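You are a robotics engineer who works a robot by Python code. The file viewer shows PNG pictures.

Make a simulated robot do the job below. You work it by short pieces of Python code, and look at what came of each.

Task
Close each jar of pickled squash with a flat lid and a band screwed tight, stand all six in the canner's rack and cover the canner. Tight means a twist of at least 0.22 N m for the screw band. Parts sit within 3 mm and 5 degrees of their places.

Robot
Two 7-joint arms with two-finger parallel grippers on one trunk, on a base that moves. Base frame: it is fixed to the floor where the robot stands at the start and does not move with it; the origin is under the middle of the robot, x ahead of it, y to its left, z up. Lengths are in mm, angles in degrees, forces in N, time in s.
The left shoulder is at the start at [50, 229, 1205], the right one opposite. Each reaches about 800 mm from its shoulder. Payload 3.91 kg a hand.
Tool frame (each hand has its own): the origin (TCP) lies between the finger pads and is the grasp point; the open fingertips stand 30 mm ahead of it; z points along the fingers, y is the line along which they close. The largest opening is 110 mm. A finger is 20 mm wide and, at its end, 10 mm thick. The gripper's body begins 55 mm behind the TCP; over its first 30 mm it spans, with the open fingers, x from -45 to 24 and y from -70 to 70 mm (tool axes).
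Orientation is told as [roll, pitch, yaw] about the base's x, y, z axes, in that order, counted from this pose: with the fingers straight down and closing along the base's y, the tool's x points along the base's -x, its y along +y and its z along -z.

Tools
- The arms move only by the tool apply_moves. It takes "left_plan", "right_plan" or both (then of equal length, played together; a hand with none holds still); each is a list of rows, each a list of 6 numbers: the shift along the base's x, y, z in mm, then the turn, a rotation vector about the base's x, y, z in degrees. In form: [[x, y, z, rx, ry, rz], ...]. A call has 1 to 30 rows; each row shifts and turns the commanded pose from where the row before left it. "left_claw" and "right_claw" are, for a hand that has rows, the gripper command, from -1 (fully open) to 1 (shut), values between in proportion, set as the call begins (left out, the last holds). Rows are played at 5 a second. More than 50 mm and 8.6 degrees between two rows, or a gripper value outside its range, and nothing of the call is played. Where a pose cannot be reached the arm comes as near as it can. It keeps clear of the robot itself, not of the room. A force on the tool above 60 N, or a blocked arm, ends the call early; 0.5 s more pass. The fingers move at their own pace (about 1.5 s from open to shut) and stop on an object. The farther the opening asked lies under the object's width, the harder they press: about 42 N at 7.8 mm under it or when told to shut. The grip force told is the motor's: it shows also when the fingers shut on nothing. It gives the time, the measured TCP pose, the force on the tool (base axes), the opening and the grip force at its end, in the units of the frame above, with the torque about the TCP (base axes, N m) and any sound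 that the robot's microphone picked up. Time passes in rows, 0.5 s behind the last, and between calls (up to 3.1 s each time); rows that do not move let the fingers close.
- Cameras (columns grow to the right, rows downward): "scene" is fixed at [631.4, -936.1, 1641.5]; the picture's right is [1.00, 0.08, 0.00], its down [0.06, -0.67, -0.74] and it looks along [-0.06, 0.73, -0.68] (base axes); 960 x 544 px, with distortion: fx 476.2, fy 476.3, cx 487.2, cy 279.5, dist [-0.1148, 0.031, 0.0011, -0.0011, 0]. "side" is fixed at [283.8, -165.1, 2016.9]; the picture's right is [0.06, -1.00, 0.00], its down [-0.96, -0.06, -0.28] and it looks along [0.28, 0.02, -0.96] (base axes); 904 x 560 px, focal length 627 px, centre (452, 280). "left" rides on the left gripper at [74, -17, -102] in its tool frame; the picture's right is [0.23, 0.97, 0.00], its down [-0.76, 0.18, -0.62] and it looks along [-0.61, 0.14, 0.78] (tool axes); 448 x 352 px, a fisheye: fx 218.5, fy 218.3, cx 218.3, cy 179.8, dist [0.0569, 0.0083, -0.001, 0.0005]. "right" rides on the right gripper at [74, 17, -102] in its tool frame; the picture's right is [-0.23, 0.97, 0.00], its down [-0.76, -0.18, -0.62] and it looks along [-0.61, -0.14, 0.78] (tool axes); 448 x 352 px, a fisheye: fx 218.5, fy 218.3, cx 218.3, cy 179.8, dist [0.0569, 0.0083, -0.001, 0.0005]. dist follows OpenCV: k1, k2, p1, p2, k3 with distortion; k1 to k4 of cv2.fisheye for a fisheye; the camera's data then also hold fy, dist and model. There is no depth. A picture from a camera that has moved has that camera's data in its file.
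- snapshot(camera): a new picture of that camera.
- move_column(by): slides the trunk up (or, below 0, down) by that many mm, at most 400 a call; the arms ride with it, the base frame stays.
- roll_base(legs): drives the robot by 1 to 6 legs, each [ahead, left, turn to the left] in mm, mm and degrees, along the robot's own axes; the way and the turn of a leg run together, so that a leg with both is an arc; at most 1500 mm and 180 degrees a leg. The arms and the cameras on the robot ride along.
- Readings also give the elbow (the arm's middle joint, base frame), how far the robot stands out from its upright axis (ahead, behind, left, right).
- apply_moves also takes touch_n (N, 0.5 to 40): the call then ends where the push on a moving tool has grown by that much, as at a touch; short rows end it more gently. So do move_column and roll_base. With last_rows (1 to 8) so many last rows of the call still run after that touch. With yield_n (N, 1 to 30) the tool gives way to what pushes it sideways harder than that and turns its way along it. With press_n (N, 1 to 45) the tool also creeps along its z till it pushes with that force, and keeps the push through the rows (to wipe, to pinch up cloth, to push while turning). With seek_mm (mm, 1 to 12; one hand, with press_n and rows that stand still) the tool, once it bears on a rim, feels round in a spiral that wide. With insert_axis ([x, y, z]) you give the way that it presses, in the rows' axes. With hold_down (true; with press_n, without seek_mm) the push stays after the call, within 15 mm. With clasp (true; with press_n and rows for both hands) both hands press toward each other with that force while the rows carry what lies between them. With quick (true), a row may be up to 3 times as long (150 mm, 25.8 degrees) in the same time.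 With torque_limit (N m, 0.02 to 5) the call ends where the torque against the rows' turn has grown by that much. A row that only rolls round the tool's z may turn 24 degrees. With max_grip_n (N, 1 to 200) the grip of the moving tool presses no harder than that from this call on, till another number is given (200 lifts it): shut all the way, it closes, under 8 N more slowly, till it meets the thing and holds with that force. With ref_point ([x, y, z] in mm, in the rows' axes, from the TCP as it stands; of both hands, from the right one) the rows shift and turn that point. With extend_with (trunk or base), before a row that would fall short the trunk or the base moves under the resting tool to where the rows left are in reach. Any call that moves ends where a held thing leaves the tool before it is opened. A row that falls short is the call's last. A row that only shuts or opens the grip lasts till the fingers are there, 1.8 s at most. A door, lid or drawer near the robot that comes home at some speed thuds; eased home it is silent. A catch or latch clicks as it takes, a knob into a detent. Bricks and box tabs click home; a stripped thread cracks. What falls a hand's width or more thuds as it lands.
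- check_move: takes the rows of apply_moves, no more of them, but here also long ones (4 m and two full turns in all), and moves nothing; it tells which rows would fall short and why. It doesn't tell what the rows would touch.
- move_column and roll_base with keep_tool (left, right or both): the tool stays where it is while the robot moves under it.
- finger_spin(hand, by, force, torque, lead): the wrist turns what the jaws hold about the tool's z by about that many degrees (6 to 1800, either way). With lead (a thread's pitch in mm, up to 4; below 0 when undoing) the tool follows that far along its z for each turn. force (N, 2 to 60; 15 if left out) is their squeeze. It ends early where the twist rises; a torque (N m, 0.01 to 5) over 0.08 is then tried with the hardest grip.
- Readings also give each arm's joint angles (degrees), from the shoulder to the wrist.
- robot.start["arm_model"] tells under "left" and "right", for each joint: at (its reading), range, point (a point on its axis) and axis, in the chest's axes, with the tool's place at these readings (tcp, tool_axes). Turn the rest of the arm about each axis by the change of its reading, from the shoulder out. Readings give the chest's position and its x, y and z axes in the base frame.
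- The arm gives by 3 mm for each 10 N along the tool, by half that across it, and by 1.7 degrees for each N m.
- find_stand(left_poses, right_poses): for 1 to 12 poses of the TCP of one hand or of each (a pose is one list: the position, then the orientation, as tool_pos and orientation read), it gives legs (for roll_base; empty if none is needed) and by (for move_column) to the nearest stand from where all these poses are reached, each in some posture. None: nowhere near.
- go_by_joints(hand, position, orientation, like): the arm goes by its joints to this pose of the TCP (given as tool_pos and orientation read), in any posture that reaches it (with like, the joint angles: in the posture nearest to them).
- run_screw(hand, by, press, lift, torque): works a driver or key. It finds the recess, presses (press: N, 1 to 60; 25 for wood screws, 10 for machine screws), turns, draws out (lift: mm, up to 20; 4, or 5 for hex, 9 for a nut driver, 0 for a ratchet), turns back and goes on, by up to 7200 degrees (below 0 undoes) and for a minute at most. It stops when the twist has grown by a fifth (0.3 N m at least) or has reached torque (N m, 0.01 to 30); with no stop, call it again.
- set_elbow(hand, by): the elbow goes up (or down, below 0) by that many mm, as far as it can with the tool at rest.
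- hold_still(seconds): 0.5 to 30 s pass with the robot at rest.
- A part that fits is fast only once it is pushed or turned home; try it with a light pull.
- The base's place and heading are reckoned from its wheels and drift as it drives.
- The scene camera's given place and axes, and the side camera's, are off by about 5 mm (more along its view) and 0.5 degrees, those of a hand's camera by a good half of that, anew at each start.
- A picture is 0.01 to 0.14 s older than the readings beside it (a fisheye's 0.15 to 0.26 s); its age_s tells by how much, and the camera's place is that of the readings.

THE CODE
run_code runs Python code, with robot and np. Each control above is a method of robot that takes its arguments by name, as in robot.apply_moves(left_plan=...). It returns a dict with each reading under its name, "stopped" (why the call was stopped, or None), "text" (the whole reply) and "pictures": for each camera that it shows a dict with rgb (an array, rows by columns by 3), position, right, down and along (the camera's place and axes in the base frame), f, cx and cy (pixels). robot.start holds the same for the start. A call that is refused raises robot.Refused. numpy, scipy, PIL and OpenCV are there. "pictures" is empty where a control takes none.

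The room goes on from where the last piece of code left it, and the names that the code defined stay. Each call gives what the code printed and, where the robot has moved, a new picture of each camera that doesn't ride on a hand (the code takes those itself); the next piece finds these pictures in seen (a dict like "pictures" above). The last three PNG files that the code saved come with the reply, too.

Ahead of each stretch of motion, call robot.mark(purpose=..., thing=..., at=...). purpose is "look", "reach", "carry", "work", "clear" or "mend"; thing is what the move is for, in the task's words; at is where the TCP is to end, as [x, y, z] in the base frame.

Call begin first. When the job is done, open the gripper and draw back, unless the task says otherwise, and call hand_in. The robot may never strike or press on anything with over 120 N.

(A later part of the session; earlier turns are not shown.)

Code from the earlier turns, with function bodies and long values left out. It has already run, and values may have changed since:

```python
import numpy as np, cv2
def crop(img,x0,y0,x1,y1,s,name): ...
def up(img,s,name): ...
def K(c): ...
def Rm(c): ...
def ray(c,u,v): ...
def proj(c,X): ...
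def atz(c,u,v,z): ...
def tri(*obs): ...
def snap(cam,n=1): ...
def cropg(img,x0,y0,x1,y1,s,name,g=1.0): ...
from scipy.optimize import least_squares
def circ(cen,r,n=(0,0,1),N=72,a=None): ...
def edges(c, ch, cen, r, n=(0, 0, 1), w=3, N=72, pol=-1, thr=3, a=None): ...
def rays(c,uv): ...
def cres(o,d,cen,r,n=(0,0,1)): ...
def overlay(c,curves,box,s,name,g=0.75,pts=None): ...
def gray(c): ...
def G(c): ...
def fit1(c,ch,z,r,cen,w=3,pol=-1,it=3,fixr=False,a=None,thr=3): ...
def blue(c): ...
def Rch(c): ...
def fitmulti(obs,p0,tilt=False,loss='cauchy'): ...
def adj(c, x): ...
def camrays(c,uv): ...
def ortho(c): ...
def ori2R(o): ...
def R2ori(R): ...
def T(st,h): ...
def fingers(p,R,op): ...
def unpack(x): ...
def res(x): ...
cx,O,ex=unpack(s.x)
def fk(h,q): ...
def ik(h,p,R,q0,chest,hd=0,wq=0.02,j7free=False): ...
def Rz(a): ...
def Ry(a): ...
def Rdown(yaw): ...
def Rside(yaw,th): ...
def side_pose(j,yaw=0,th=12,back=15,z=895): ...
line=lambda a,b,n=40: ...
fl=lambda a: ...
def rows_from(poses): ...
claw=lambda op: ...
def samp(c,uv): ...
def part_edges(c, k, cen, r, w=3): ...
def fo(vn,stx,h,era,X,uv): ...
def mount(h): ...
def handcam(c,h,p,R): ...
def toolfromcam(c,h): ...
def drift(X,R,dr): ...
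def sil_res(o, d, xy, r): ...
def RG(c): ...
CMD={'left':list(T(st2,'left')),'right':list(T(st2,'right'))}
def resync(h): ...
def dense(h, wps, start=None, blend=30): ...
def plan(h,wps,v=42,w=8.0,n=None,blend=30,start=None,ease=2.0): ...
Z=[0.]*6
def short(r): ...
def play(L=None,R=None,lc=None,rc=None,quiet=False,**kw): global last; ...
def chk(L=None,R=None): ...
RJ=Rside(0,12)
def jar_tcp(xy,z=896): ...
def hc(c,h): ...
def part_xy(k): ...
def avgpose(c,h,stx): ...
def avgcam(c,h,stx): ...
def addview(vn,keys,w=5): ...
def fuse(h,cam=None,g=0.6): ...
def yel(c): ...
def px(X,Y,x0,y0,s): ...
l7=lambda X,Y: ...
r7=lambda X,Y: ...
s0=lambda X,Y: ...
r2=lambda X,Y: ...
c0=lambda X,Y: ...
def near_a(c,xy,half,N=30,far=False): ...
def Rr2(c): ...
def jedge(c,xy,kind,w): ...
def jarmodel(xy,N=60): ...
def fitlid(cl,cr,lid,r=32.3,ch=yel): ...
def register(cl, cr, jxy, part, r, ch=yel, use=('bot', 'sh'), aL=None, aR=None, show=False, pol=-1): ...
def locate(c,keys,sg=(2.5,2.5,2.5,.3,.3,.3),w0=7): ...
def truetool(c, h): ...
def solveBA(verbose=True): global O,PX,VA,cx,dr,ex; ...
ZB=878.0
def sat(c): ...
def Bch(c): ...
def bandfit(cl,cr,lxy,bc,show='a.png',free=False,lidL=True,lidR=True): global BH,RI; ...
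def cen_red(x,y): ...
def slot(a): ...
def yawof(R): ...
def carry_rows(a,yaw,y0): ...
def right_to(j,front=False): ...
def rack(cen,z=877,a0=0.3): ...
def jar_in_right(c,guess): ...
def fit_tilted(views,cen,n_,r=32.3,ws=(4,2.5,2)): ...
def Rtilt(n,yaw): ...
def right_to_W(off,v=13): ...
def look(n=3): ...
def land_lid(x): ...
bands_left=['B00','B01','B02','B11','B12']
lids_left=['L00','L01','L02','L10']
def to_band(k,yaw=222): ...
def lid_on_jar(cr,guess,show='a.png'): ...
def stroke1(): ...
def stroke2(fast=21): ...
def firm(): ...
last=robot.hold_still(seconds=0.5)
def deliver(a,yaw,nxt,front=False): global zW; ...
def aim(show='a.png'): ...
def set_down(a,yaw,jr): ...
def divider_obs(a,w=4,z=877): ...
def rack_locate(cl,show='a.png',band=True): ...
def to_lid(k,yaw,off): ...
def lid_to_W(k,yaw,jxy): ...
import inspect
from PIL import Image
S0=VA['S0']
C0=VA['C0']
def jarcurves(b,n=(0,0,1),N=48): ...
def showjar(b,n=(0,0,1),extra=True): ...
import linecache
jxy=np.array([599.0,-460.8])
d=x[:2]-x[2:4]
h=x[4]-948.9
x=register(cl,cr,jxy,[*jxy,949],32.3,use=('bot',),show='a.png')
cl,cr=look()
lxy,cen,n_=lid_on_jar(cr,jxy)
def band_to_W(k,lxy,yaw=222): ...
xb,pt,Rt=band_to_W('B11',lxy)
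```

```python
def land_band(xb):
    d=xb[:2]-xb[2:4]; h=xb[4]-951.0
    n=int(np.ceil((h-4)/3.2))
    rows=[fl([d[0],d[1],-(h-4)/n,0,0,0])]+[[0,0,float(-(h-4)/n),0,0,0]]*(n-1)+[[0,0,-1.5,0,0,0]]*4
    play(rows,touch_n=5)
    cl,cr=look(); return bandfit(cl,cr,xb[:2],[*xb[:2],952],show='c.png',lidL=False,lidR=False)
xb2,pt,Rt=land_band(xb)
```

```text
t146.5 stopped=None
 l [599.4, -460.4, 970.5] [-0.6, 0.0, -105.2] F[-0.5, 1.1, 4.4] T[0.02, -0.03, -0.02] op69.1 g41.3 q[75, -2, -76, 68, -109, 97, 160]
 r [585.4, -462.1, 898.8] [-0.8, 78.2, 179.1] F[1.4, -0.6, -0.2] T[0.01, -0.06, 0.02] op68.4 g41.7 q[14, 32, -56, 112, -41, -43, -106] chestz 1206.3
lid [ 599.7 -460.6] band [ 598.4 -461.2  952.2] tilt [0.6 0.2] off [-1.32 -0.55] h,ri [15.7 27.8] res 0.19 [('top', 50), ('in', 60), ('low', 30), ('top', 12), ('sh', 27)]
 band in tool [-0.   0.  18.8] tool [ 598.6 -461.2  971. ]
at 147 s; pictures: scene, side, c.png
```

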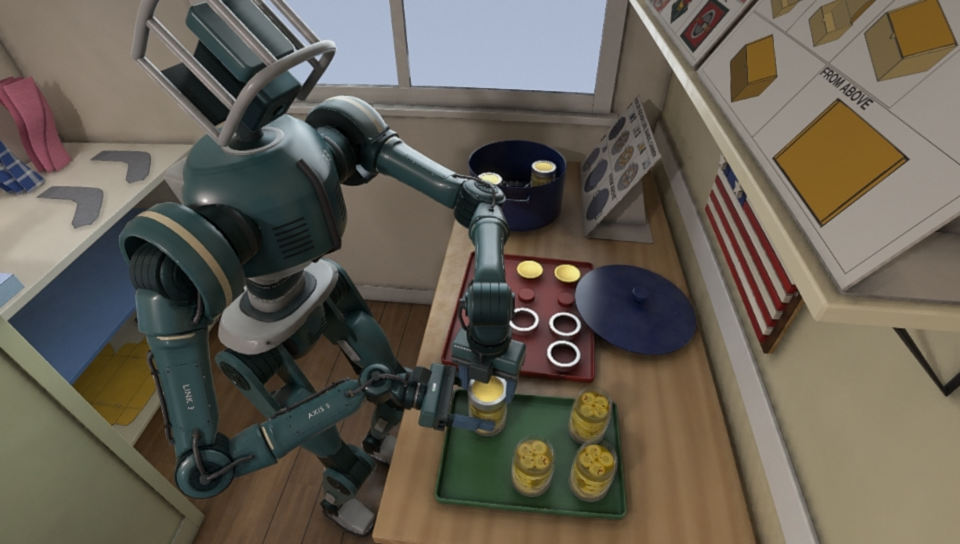

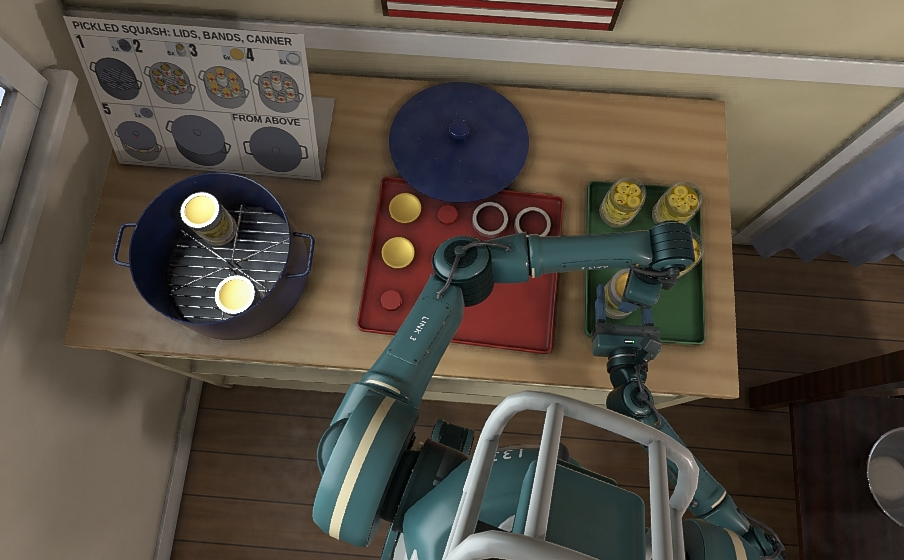

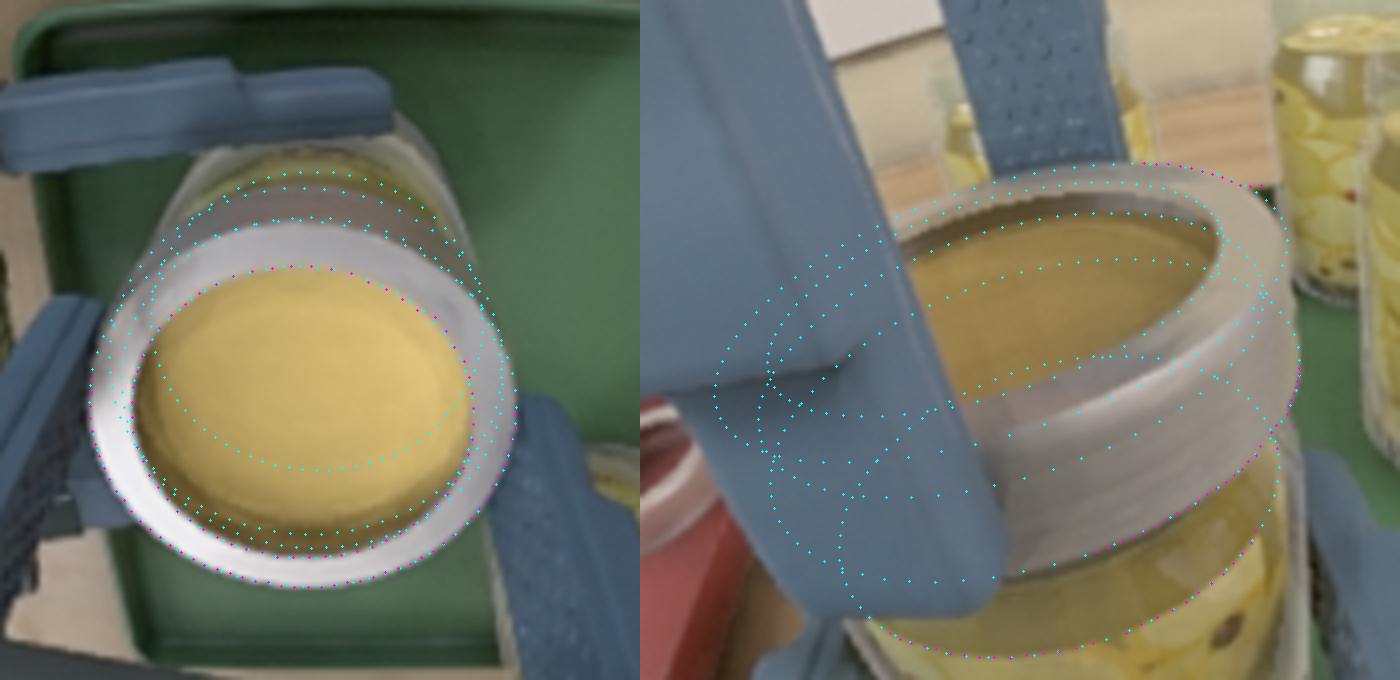

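```python
robot.mark(purpose='work',thing='screw band',at=fl([*lxy,967]))
r=stroke1()
if not r['stopped']:
    r=stroke2()
```

```text
t150.4 stopped=None
 l [599.0, -460.6, 966.0] [-0.5, 0.0, -68.5] F[-0.9, 0.4, 4.0] T[0.05, -0.02, 0.03] op69.1 g41.6 q[85, 0, -92, 69, -94, 86, -162]
 r [585.4, -462.0, 898.8] [-0.4, 78.2, 179.3] F[-0.4, 0.0, 0.4] T[0.0, -0.09, -0.05] op68.4 g41.5 q[14, 31, -56, 112, -41, -43, -106] chestz 1206.3
t156.8 stopped=stopped in row 13 (left hand): the torque grew by the amount asked; the commanded pose is now the measured one
 l [600.4, -461.5, 963.1] [-0.2, 0.1, -15.4] F[0.5, 1.2, 0.2] T[-0.01, 0.03, -0.2] op69.9 g41.6 q[84, 0, -92, 69, -94, 86, -108]
 r [584.0, -461.6, 899.9] [-0.6, 78.1, 179.0] F[-0.4, -0.8, -0.1] T[0.02, -0.13, 0.18] op68.4 g41.3 q[14, 31, -56, 112, -41, -43, -106] chestz 1206.3
  ! stopped in row 13 (left hand): the torque grew by the amount asked; the commanded pose is now the measured one
turned 42.6
at 157 s; pictures: scene, side
```

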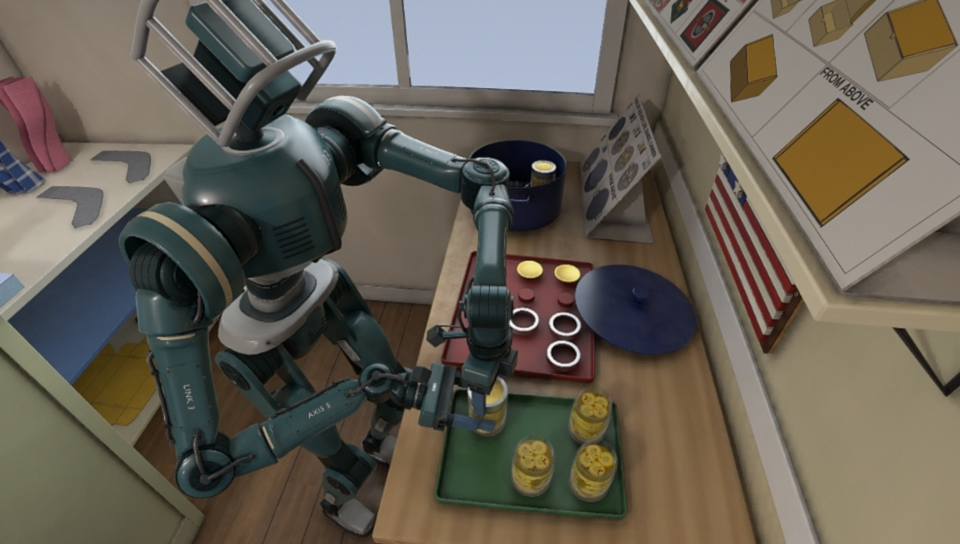

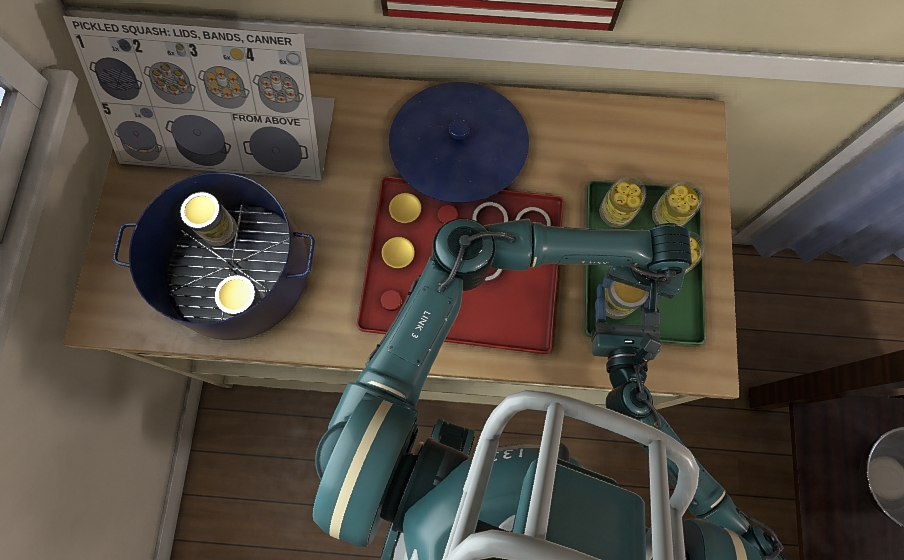

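```python
def snug(a=6.0):
    play([[0,0,0,0,0,float(-a/3)]]*3+[Z]); return last['left_torque'][2]
tq=snug(6.0)
```

```text
t157.7 stopped=None
 l [600.6, -461.5, 963.1] [-0.3, 0.2, -20.6] F[-0.2, 0.2, 0.7] T[-0.01, -0.02, 0.18] op69.4 g38.1 q[84, 0, -92, 69, -94, 86, -114]
 r [584.1, -461.4, 899.9] [-0.4, 78.2, 178.4] F[0.2, -0.1, -0.2] T[-0.01, -0.07, -0.19] op68.4 g41.5 q[13, 31, -56, 112, -42, -44, -106] chestz 1206.3
at 158 s; pictures: scene, side
```

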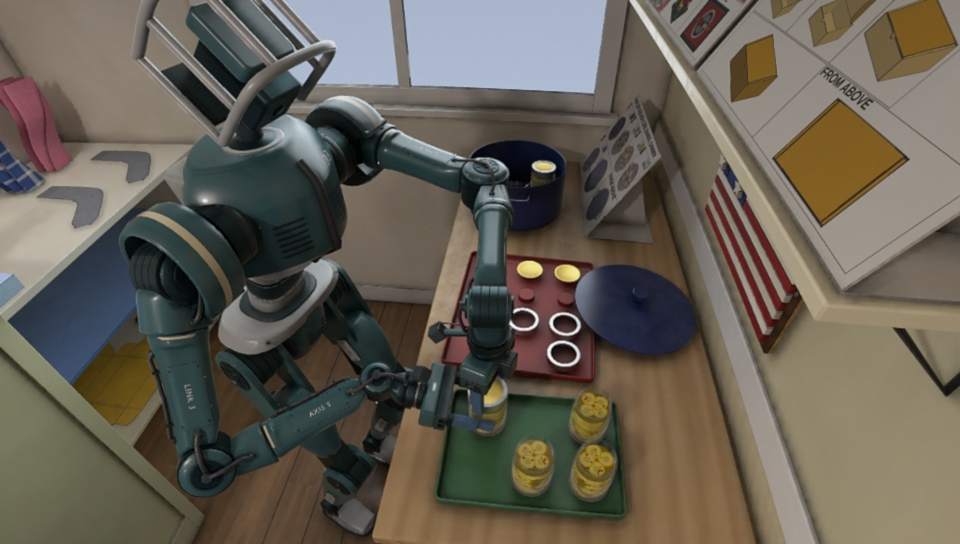

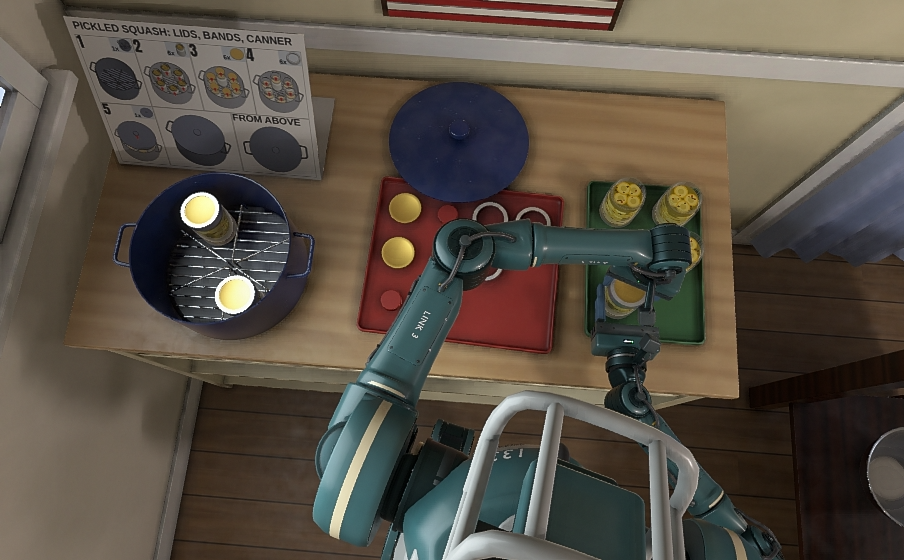

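```python
tq=snug(3.0)
```

```text
t158.8 stopped=None
 l [600.6, -461.6, 963.1] [-0.3, 0.1, -22.9] F[-0.3, -0.8, 0.4] T[-0.02, 0.04, 0.6] op68.9 g37.3 q[84, 0, -92, 69, -94, 86, -116]
 r [584.2, -461.3, 899.9] [-0.4, 78.0, 177.7] F[0.0, 2.3, 0.2] T[0.03, -0.03, -0.56] op68.4 g41.9 q[13, 30, -56, 112, -42, -45, -106] chestz 1206.3
at 159 s; pictures: scene, side
```

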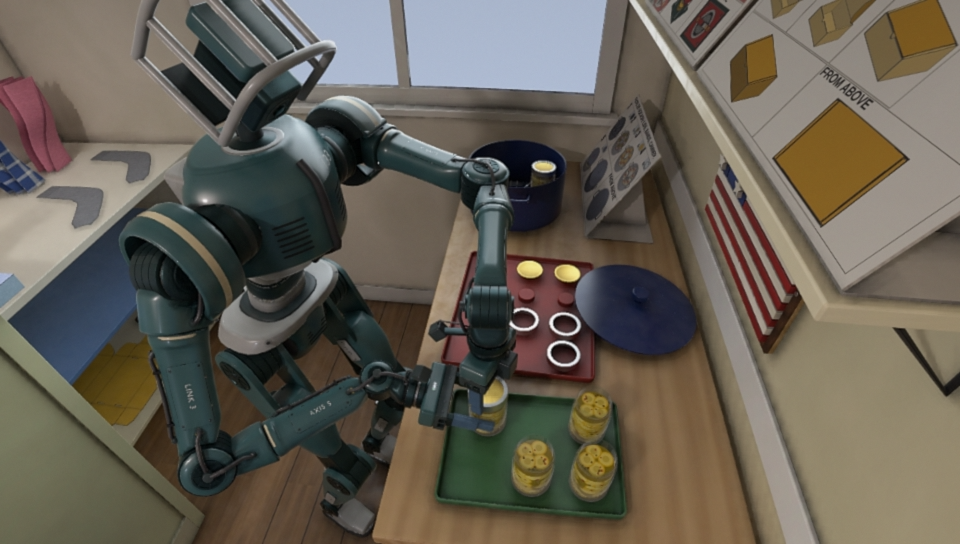

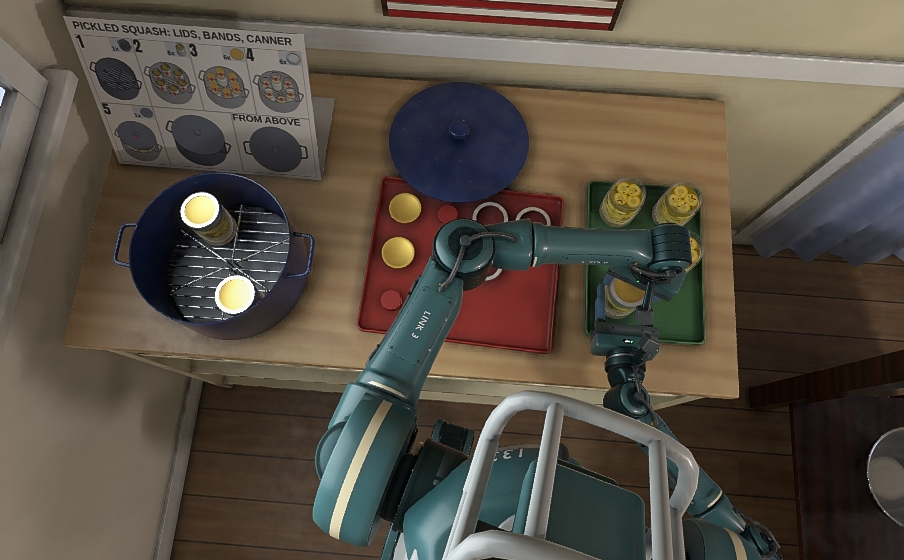

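```python
print(CMD['right'][0], truetool(look(1)[1],'R')[0])
CMD['right']=[np.array([584.3,-460.9,899.4]),RJ.copy()]
CMD['left'][1]=Rdown(-24.0)
pt,Rt,jr=deliver(90,90,'J11')
```

```text
[ 584.33 -460.8   898.72] [ 584.86 -460.58  900.12]
25 21
t161.9 stopped=stopped in row 12 (left hand): the held thing left the tool; the commanded pose is now the measured one
 l [622.0, -202.0, 1113.9] [-0.9, 0.1, 21.0] F[0.6, -0.3, 0.5] T[0.05, -0.01, -0.03] op0.0 g27.5 q[96, 47, -79, 109, -81, 102, -78]
 r [587.4, -462.5, 897.7] [-0.9, 78.0, 178.3] F[0.3, 0.1, 0.0] T[0.0, -0.01, 0.02] op92.6 g0.2 q[14, 31, -56, 112, -42, -44, -106] chestz 1205.8
  ! stopped in row 12 (left hand): the held thing left the tool; the commanded pose is now the measured one
left [ 621.69 -201.38 1113.67] [ 622.  -202.  1113.9] [-0.91  0.01 21.01]
(array([ 680.74, -571.45]), array([  94.4 , -109.79]), np.float64(0.8191975171701067))
at 163 s; pictures: scene, side, a.png, b.png
```

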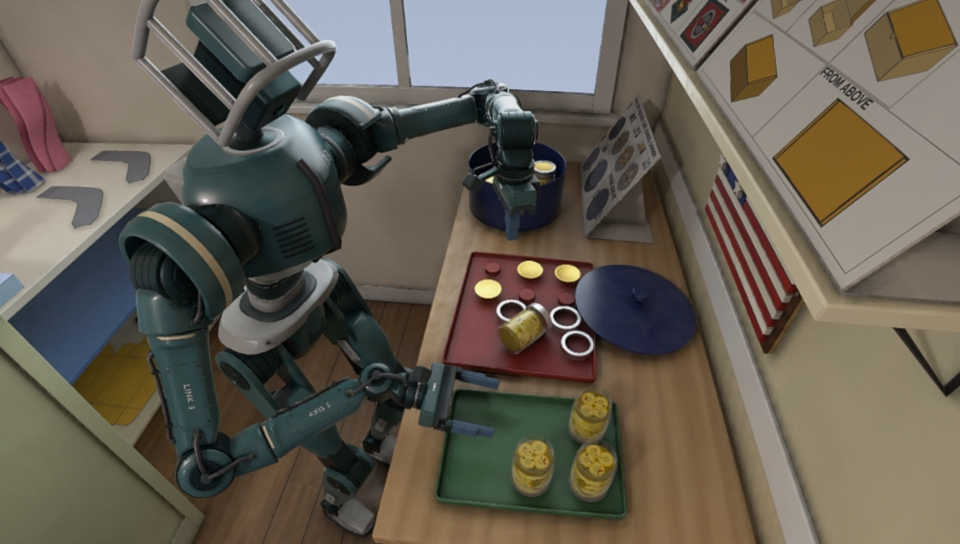

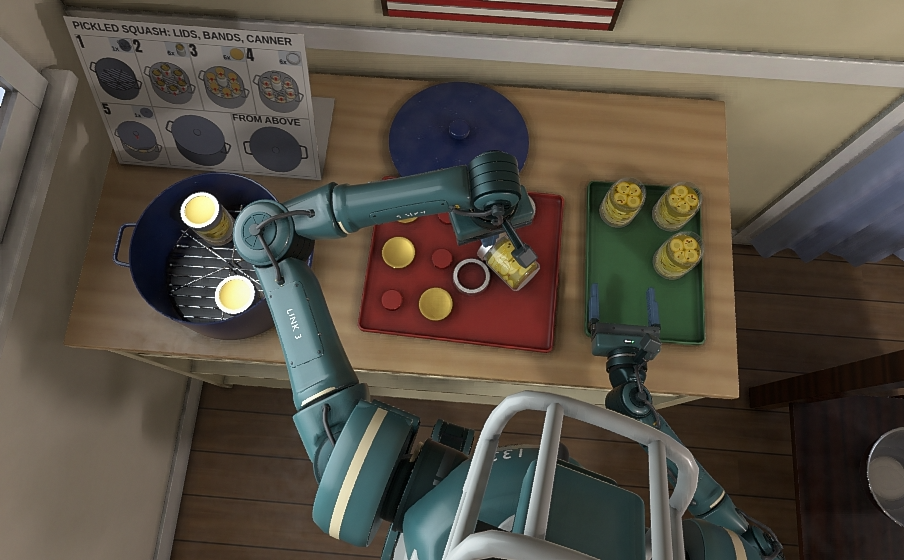

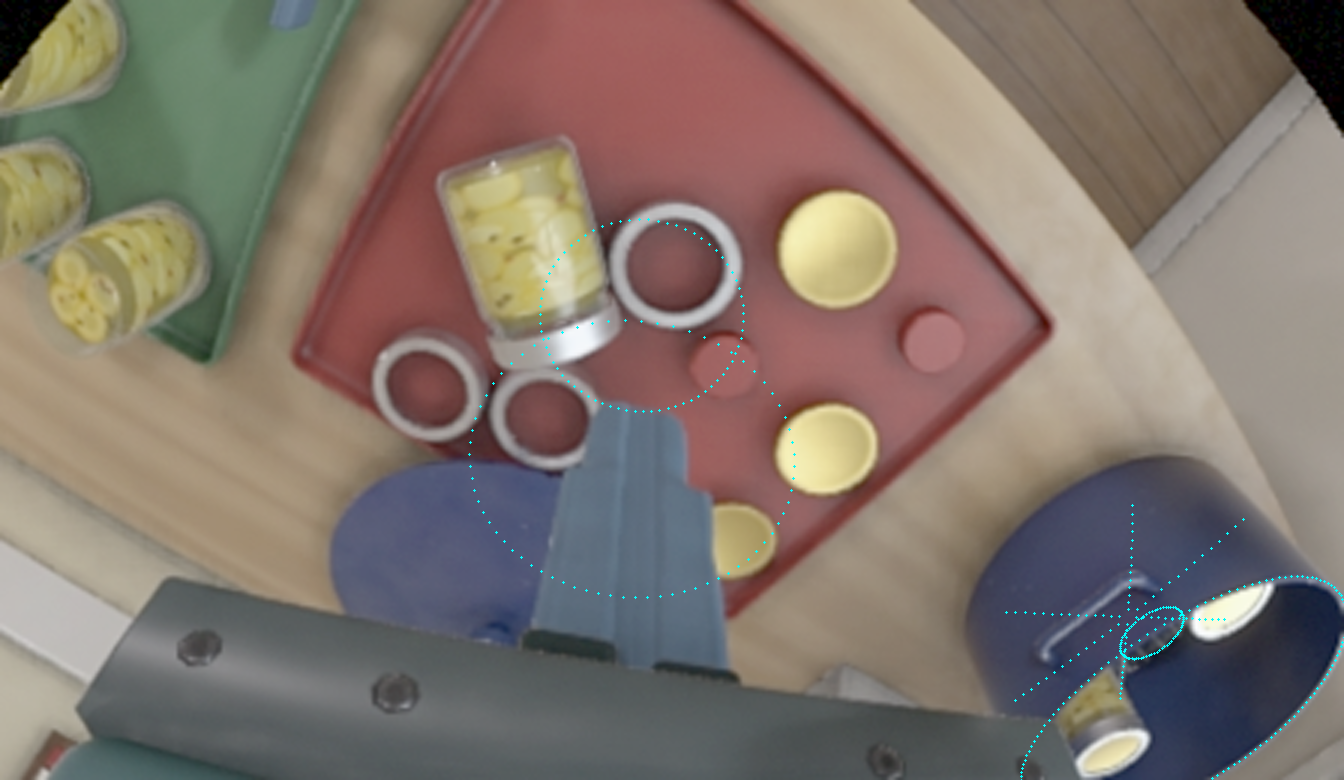

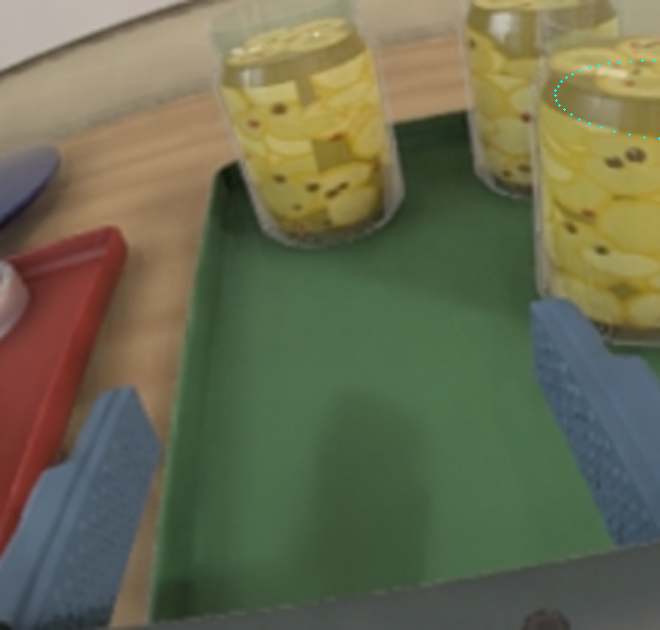

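```python
print(last['text'])
S2=snap('scene',4); C2=snap('side',4); cl,cr=look(4)
Sc=dict(C0); Sc['rgb']=S2['rgb']; Sd=dict(S0); Sd['rgb']=C2['rgb']
cv=[circ(O[j][0],O[j][1],N=60) for j in bands_left+lids_left]
overlay(cl,cv,(90,20,340,200),6,'a.png',0.9)
overlay(Sc,cv,(435,240,710,390),6,'b.png',0.8)
up(cr['rgb'],3,'c.png')
print({k:O[k] for k in O})
```

```text
time: 161.9
left_tool_pos: [622.0, -202.0, 1113.9]
left_orientation: [-0.9, 0.1, 21.0]
left_contact_force: [0.6, -0.3, 0.5]
left_torque: [0.05, -0.01, -0.03]
left_opening: 0.0
left_grasp_force: 27.5
left_joint angles: [95.8, 47.2, -79.0, 109.2, -81.3, 102.2, -77.9]
left_elbow: [556.0, 87.4, 1233.9]
right_tool_pos: [587.4, -462.5, 897.7]
right_orientation: [-0.9, 78.0, 178.3]
right_contact_force: [0.3, 0.1, 0.0]
right_torque: [0.0, -0.01, 0.02]
right_opening: 92.6
right_grasp_force: 0.2
right_joint angles: [13.5, 31.1, -55.9, 111.7, -41.5, -43.6, -106.4]
right_elbow: [163.2, -647.3, 943.4]
left joints allow a turn about the tool's z of: [90.0, -250.0]
right joints allow a turn about the tool's z of: [120.0, -130.0]
trunk travel left (down, up): [-427.0, 76.0]
robot x, y, heading: [163.4, -249.6, -17.6]
stands out: [516.0, 295.0, 506.0, 446.0]
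chest position: [161.4, -253.2, 1205.8]
chest axes: [[0.9524, -0.3047, -0.0011], [0.3047, 0.9524, 0.0017], [0.0005, -0.0019, 1.0]]
stopped in row 12 (left hand): the held thing left the tool; the commanded pose is now the measured one
{'L00': ([np.float64(572.7113814943244), np.float64(-29.015264638942675), np.float64(861.0569718409514)], np.float64(32.29043947082375), (0, 0, 1)), 'L01': ([np.float64(666.3646495874793), np.float64(-35.02825329853666), np.float64(861.0569718409514)], np.float64(32.29043947082375), (0, 0, 1)), 'L02': ([np.float64(759.9860410306469), np.float64(-40.961984443431334), np.float64(861.0569718409514)], np.float64(32.29043947082375), (0, 0, 1)), 'L10': ([np.float64(567.4553060680935), np.float64(-113.98641730307509), np.float64(861.0569718409514)], np.float64(32.29043947082375), (0, 0, 1)), 'L11': ([np.float64(661.3598726967342), np.float64(-119.85215805159564), np.float64(861.0569718409514)], np.float64(32.29043947082375), (0, 0, 1)), 'L12': ([np.float64(733.6360679454611), np.float64(-122.67975738389868), np.float64(861.0569718409514)], np.float64(32.29043947082375), (0, 0, 1)), 'B00': ([np.float64(562.1768400510285), np.float64(-199.1672222748757), np.float64(859.8037846376802)], np.float64(34.77969547497565), (0, 0, 1)), 'B01': ([np.float64(655.9012512859865), np.float64(-204.98785546484942), np.float64(859.8037846376802)], np.float64(34.77969547497565), (0, 0, 1)), 'B02': ([np.float64(749.7704537784738), np.float64(-210.9034085818474), np.float64(859.8037846376802)], np.float64(34.77969547497565), (0, 0, 1)), 'B10': ([np.float64(556.9318956484997), np.float64(-284.08049245823065), np.float64(859.8037846376802)], np.float64(34.77969547497565), (0, 0, 1)), 'B11': ([np.float64(650.8092320309289), np.float64(-289.95831518756233), np.float64(859.8037846376802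)], np.float64(34.77969547497565), (0, 0, 1)), 'B12': ([np.float64(745.0064661680394), np.float64(-295.5877292871285), np.float64(859.8037846376802)], np.float64(34.77969547497565), (0, 0, 1)), 'can': (array([615.75, 277.8 , 986.96]), np.float64(139.86544279195272), (0, 0, 1)), 'cov': (array([ 880.22, -154.43,  860.93]), np.float64(144.2780493848056), (np.float64(0.09059359903223639), np.float64(-0.005903932365112166), 1))}
at 163 s; pictures: a.png, b.png, c.png
```

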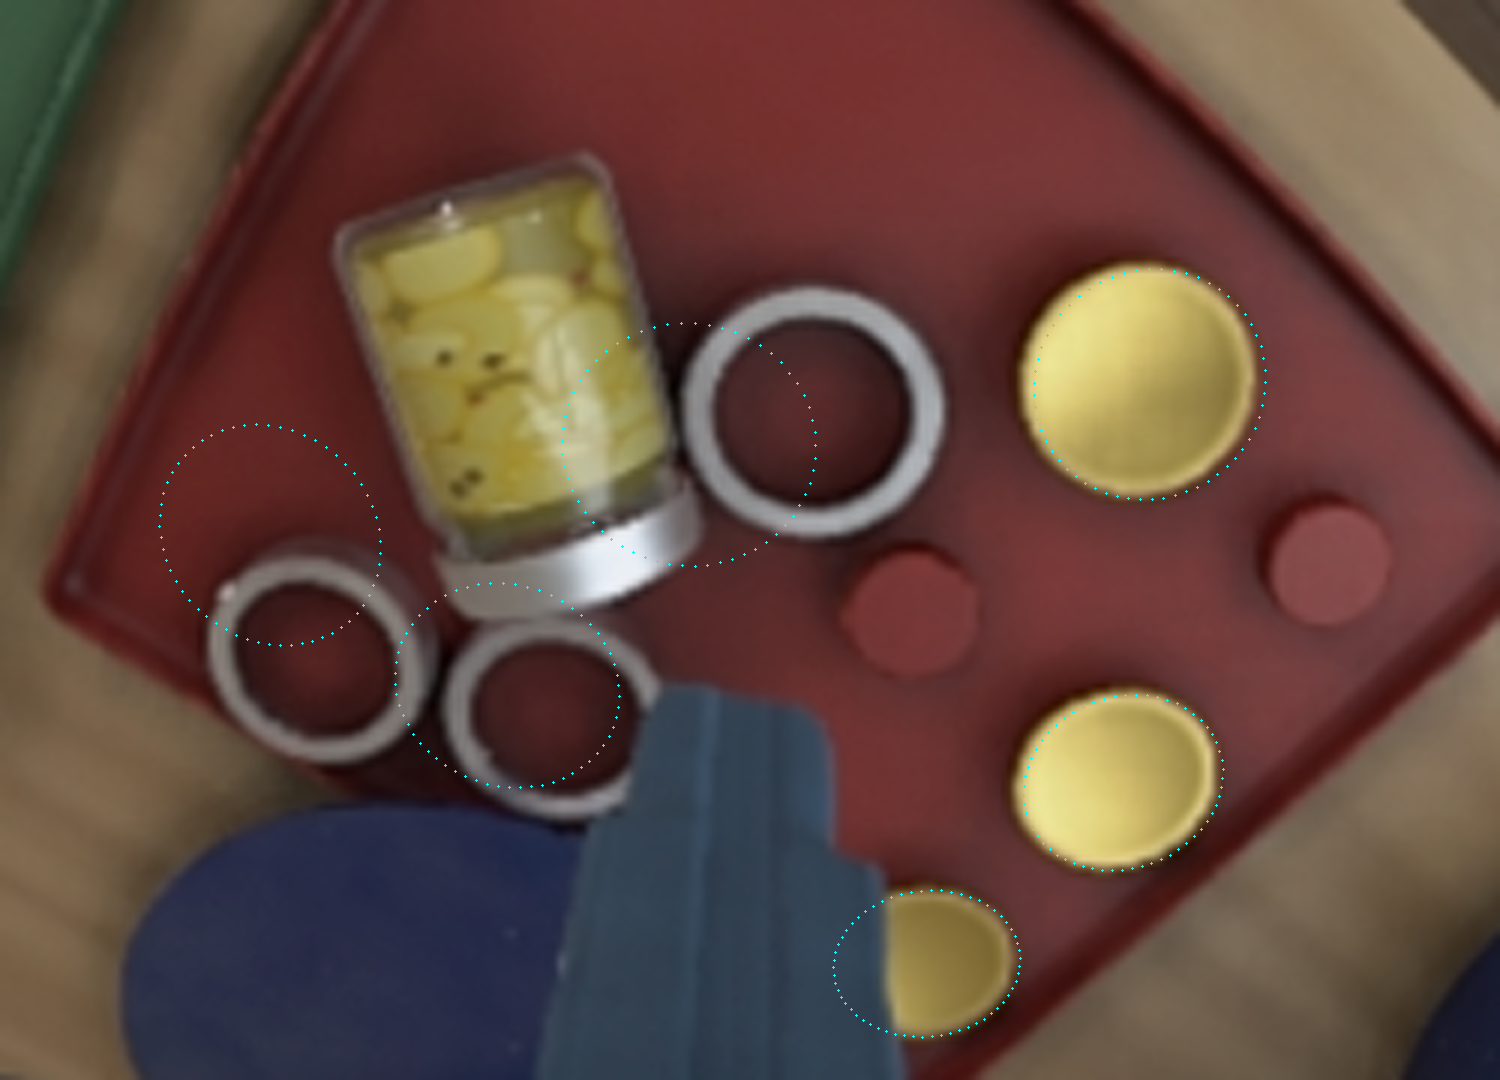

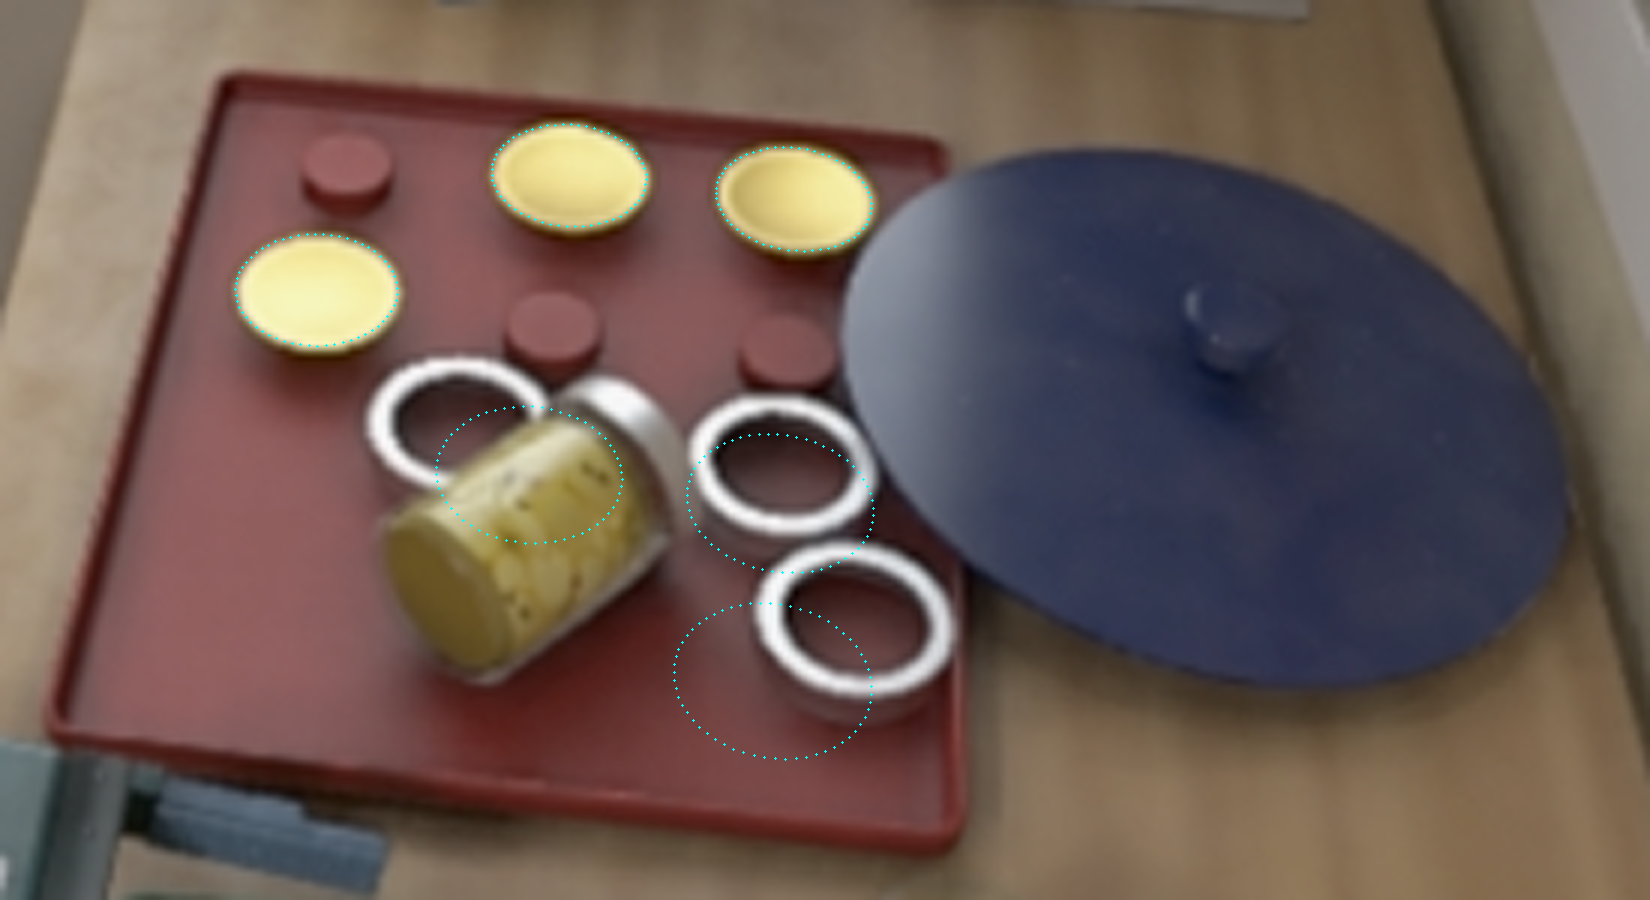

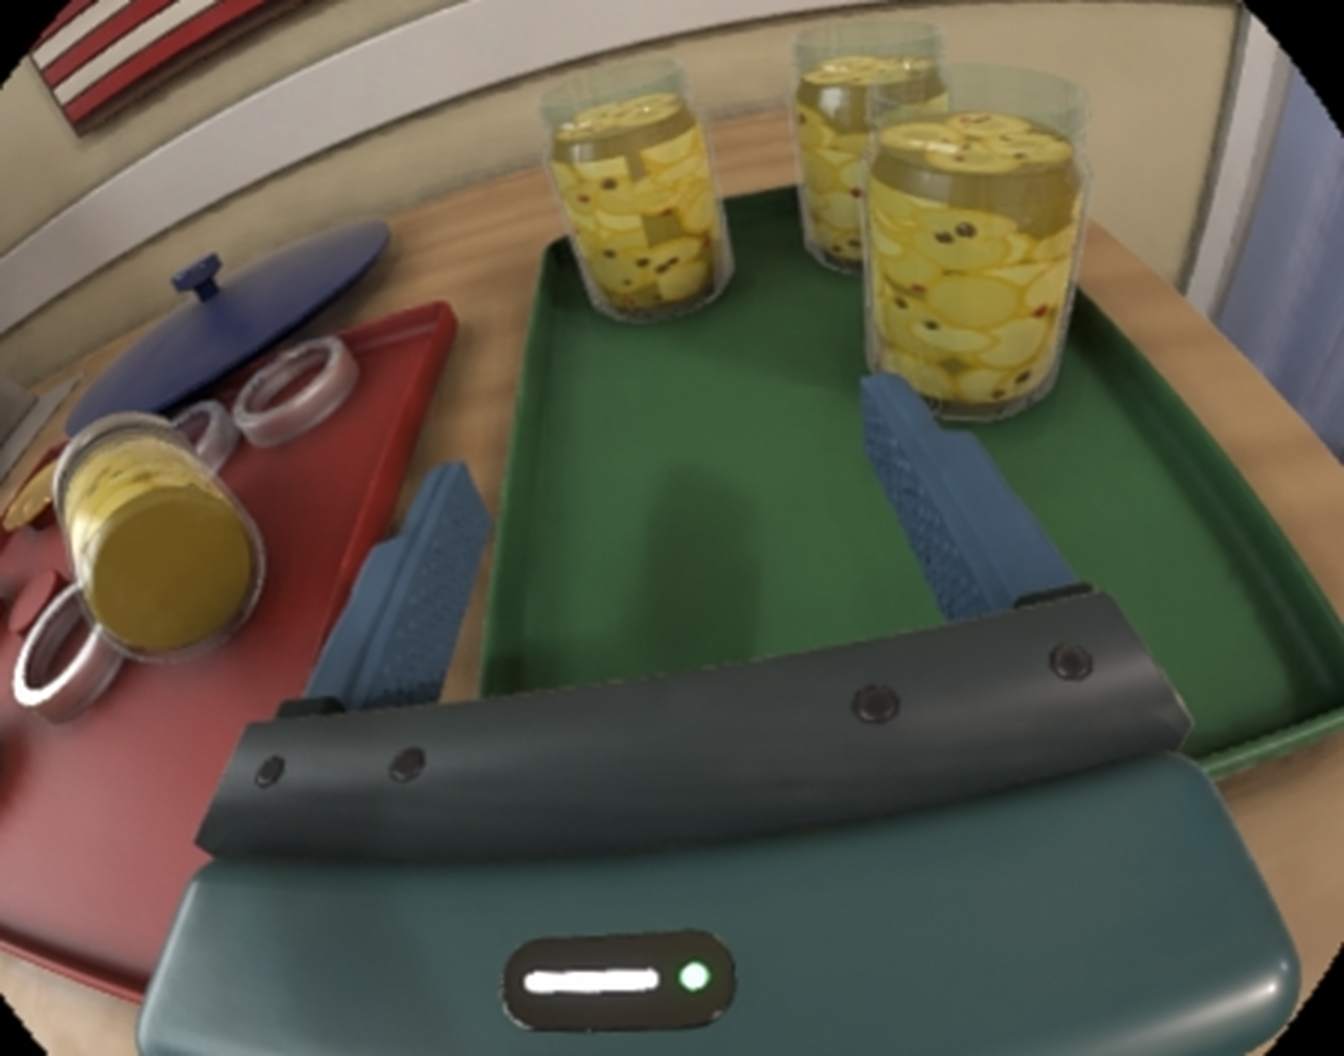

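```python
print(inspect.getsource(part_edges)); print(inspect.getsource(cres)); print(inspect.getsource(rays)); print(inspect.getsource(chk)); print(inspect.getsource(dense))
def hit(c,px,z):
    d=rays(c,np.array(px,float).reshape(-1,2)); return c['position']+d*((z-c['position'][2])/d[:,2])[:,None]
def P6(p,x0,y0,s=6): return [((a+.5)/s-.5+x0,(b+.5)/s-.5+y0) for a,b in p]
print(hit(cl,P6([(813,412),(556,718),(318,660)],90,20),859.8))
print(hit(Sc,P6([(460,423),(783,464),(856,619)],435,240),859.8))
print(hit(cl,P6([(333,232),(598,148),(455,615),(705,535)],90,20),878.4))
def refit(c,k,g,ws=(6,3,2)):
    cen=np.r_[g[:2],O[k][0][2]]
    for w in ws:
        e=part_edges(c,k,cen,O[k][1],w=w)
        if len(e)<8: return None,0,0
        d=rays(c,e); s=least_squares(lambda p:cres(c['position'],d,[p[0],p[1],cen[2]],O[k][1]),cen[:2],loss='cauchy',f_scale=0.5); cen[:2]=s.x
    return cen[:2].round(1),len(e),np.median(np.abs(s.fun)).round(2)
G=dict(zip(['B01','B02','B12'],hit(Sc,P6([(460,423),(783,464),(856,619)],435,240),859.8)))
for k in lids_left: G[k]=np.array(O[k][0])
for k in G: print(k,np.round(O[k][0][:2],1),'L',refit(cl,k,G[k]),'scene',refit(Sc,k,G[k],(3,2,2)),'side',refit(Sd,k,G[k],(3,2,2)))
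for k in lids_left: print(k,'start: scene',refit(C0,k,G[k],(3,2,2)),'side',refit(S0,k,G[k],(3,2,2)))
```

```text
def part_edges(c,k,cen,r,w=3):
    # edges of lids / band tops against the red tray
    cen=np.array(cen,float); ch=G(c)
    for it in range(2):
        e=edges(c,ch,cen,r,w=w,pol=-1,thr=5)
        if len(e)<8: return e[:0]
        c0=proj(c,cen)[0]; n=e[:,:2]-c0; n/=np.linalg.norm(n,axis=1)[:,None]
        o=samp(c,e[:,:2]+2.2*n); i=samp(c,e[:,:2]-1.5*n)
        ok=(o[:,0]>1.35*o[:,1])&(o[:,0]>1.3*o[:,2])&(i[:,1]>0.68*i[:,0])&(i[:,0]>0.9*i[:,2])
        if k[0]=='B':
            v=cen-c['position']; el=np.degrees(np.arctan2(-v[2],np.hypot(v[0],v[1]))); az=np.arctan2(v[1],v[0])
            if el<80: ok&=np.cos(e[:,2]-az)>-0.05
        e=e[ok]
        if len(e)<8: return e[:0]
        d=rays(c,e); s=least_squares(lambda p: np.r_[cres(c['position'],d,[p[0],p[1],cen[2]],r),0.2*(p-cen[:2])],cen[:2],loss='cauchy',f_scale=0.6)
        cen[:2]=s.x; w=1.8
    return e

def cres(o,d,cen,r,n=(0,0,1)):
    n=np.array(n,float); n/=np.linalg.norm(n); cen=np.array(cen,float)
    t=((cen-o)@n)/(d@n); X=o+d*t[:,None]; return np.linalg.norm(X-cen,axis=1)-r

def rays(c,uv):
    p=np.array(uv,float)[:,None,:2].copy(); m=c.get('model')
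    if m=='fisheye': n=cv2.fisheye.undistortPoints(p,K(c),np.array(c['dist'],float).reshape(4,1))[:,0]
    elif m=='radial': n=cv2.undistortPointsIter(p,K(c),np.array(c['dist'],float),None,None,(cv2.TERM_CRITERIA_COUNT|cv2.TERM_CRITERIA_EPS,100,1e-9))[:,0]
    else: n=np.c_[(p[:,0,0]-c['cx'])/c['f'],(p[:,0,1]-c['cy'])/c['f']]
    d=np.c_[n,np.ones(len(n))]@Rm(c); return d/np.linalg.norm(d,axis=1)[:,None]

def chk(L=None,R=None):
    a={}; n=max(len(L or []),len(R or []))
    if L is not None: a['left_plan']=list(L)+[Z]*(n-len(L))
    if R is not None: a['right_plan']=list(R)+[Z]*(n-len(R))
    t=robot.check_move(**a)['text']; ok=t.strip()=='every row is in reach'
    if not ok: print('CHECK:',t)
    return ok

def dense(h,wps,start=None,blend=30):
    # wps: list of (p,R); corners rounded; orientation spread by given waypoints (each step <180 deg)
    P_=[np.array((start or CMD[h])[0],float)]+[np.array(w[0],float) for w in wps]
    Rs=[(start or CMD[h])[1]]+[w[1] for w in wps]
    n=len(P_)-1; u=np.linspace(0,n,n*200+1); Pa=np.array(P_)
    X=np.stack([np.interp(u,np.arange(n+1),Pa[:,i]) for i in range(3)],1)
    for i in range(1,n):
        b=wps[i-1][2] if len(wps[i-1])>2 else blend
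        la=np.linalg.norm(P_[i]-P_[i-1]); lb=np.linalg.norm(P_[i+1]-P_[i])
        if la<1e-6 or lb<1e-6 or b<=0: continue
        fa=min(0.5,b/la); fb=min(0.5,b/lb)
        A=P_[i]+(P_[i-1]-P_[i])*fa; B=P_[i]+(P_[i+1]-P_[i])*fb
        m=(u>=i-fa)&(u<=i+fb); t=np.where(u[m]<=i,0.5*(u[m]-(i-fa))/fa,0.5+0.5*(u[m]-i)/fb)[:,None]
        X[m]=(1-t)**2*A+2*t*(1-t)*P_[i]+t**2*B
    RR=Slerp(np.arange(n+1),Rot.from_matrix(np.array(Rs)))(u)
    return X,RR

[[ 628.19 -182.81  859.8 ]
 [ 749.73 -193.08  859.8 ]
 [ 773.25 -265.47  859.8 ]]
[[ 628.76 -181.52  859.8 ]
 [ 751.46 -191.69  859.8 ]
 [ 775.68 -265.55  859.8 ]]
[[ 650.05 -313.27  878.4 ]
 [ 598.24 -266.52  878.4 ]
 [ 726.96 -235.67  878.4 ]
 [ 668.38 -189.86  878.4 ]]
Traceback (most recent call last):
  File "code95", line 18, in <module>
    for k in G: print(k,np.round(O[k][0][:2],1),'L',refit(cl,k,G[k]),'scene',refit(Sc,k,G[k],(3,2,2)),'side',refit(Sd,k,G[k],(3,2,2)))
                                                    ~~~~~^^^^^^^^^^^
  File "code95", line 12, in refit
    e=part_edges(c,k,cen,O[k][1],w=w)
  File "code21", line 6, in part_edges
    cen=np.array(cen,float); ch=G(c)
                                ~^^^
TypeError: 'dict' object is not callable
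at 163 s; pictures: none, as the robot has not moved
```

```python
GS=G
import re
def G(c): return c['rgb'][:,:,1].astype(float)
for k in GS: print(k,np.round(O[k][0][:2],1),'L',refit(cl,k,GS[k]),'scene',refit(Sc,k,GS[k],(3,2,2)),'side',refit(Sd,k,GS[k],(3,2,2)))
for k in lids_left: print(k,'start: scene',refit(C0,k,GS[k],(3,2,2)),'side',refit(S0,k,GS[k],(3,2,2)))
def lying(b,th,z=878.3):
    a=np.array([np.cos(np.radians(th)),np.sin(np.radians(th)),0]); b=np.r_[b[:2],z]
    e=np.cross([0,0,1],a)
    def cr_(s,r,N=48):
        t=np.linspace(0,2*np.pi,N,endpoint=False); return b+a*s+r*(np.outer(np.cos(t),e)+np.outer(np.sin(t),[0,0,1]))
    return [cr_(0,33),cr_(4,34.9),cr_(72,34.9),cr_(88.4,34.8),cr_(104.1,34.8)]
jb=np.array([624.5,-289.5]); jth=46.5
def showlying(jb,jth):
    cv=lying(jb,jth)
    i1=overlay(cl,cv,(130,30,230,140),8,None,0.9); i2=overlay(Sc,cv,(485,285,565,365),11,None,0.8); Image.fromarray(np.hstack([i1,i2])).save('a.png')
    i1=overlay(cr,cv,(0,120,110,240),7,None,0.9); i2=overlay(Sd,cv,(470,222,554,306),10,None,0.8); Image.fromarray(np.hstack([i1,i2])).save('b.png')
showlying(jb,jth)
```

```text
B01 [ 655.9 -205. ] L (array([ 629. , -182.3]), 32, np.float64(0.17)) scene (array([ 629. , -180.6]), 31, np.float64(0.27)) side (array([ 629.1, -180.3]), 31, np.float64(0.21))
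B02 [ 749.8 -210.9] L (array([ 751.1, -192.5]), 13, np.float64(0.21)) scene (array([ 751.2, -190.4]), 19, np.float64(0.31)) side (None, 0, 0)
B12 [ 745.  -295.6] L (array([ 774.9, -266.3]), 36, np.float64(0.17)) scene (array([ 775.3, -264.2]), 29, np.float64(0.22)) side (array([ 775.4, -264.6]), 15, np.float64(0.17))
L01 [666.4 -35. ] L (array([666.8, -37.7]), 72, np.float64(0.21)) scene (array([666.9, -36.4]), 72, np.float64(0.35)) side (array([666.8, -35.7]), 72, np.float64(0.2))
L02 [760. -41.] L (array([761. , -42.9]), 41, np.float64(0.22)) scene (array([760.6, -41. ]), 62, np.float64(0.34)) side (array([760.8, -41.2]), 18, np.float64(0.16))
L10 [ 567.5 -114. ] L (array([ 568.6, -117.2]), 72, np.float64(0.16)) scene (array([ 568.5, -115.5]), 72, np.float64(0.26)) side (array([ 568.4, -115.4]), 72, np.float64(0.36))
L01 start: scene (array([666.3, -35.2]), 72, np.float64(0.34)) side (array([666.4, -34.9]), 72, np.float64(0.22))
L02 start: scene (array([759.9, -40.6]), 46, np.float64(0.36)) side (array([760.4, -40.8]), 53, np.float64(0.2))
L10 start: scene (array([ 567.3, -114.1]), 72, np.float64(0.26)) side (array([ 567.4, -114.1]), 72, np.float64(0.19))
at 163 s; pictures: a.png, b.png
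```

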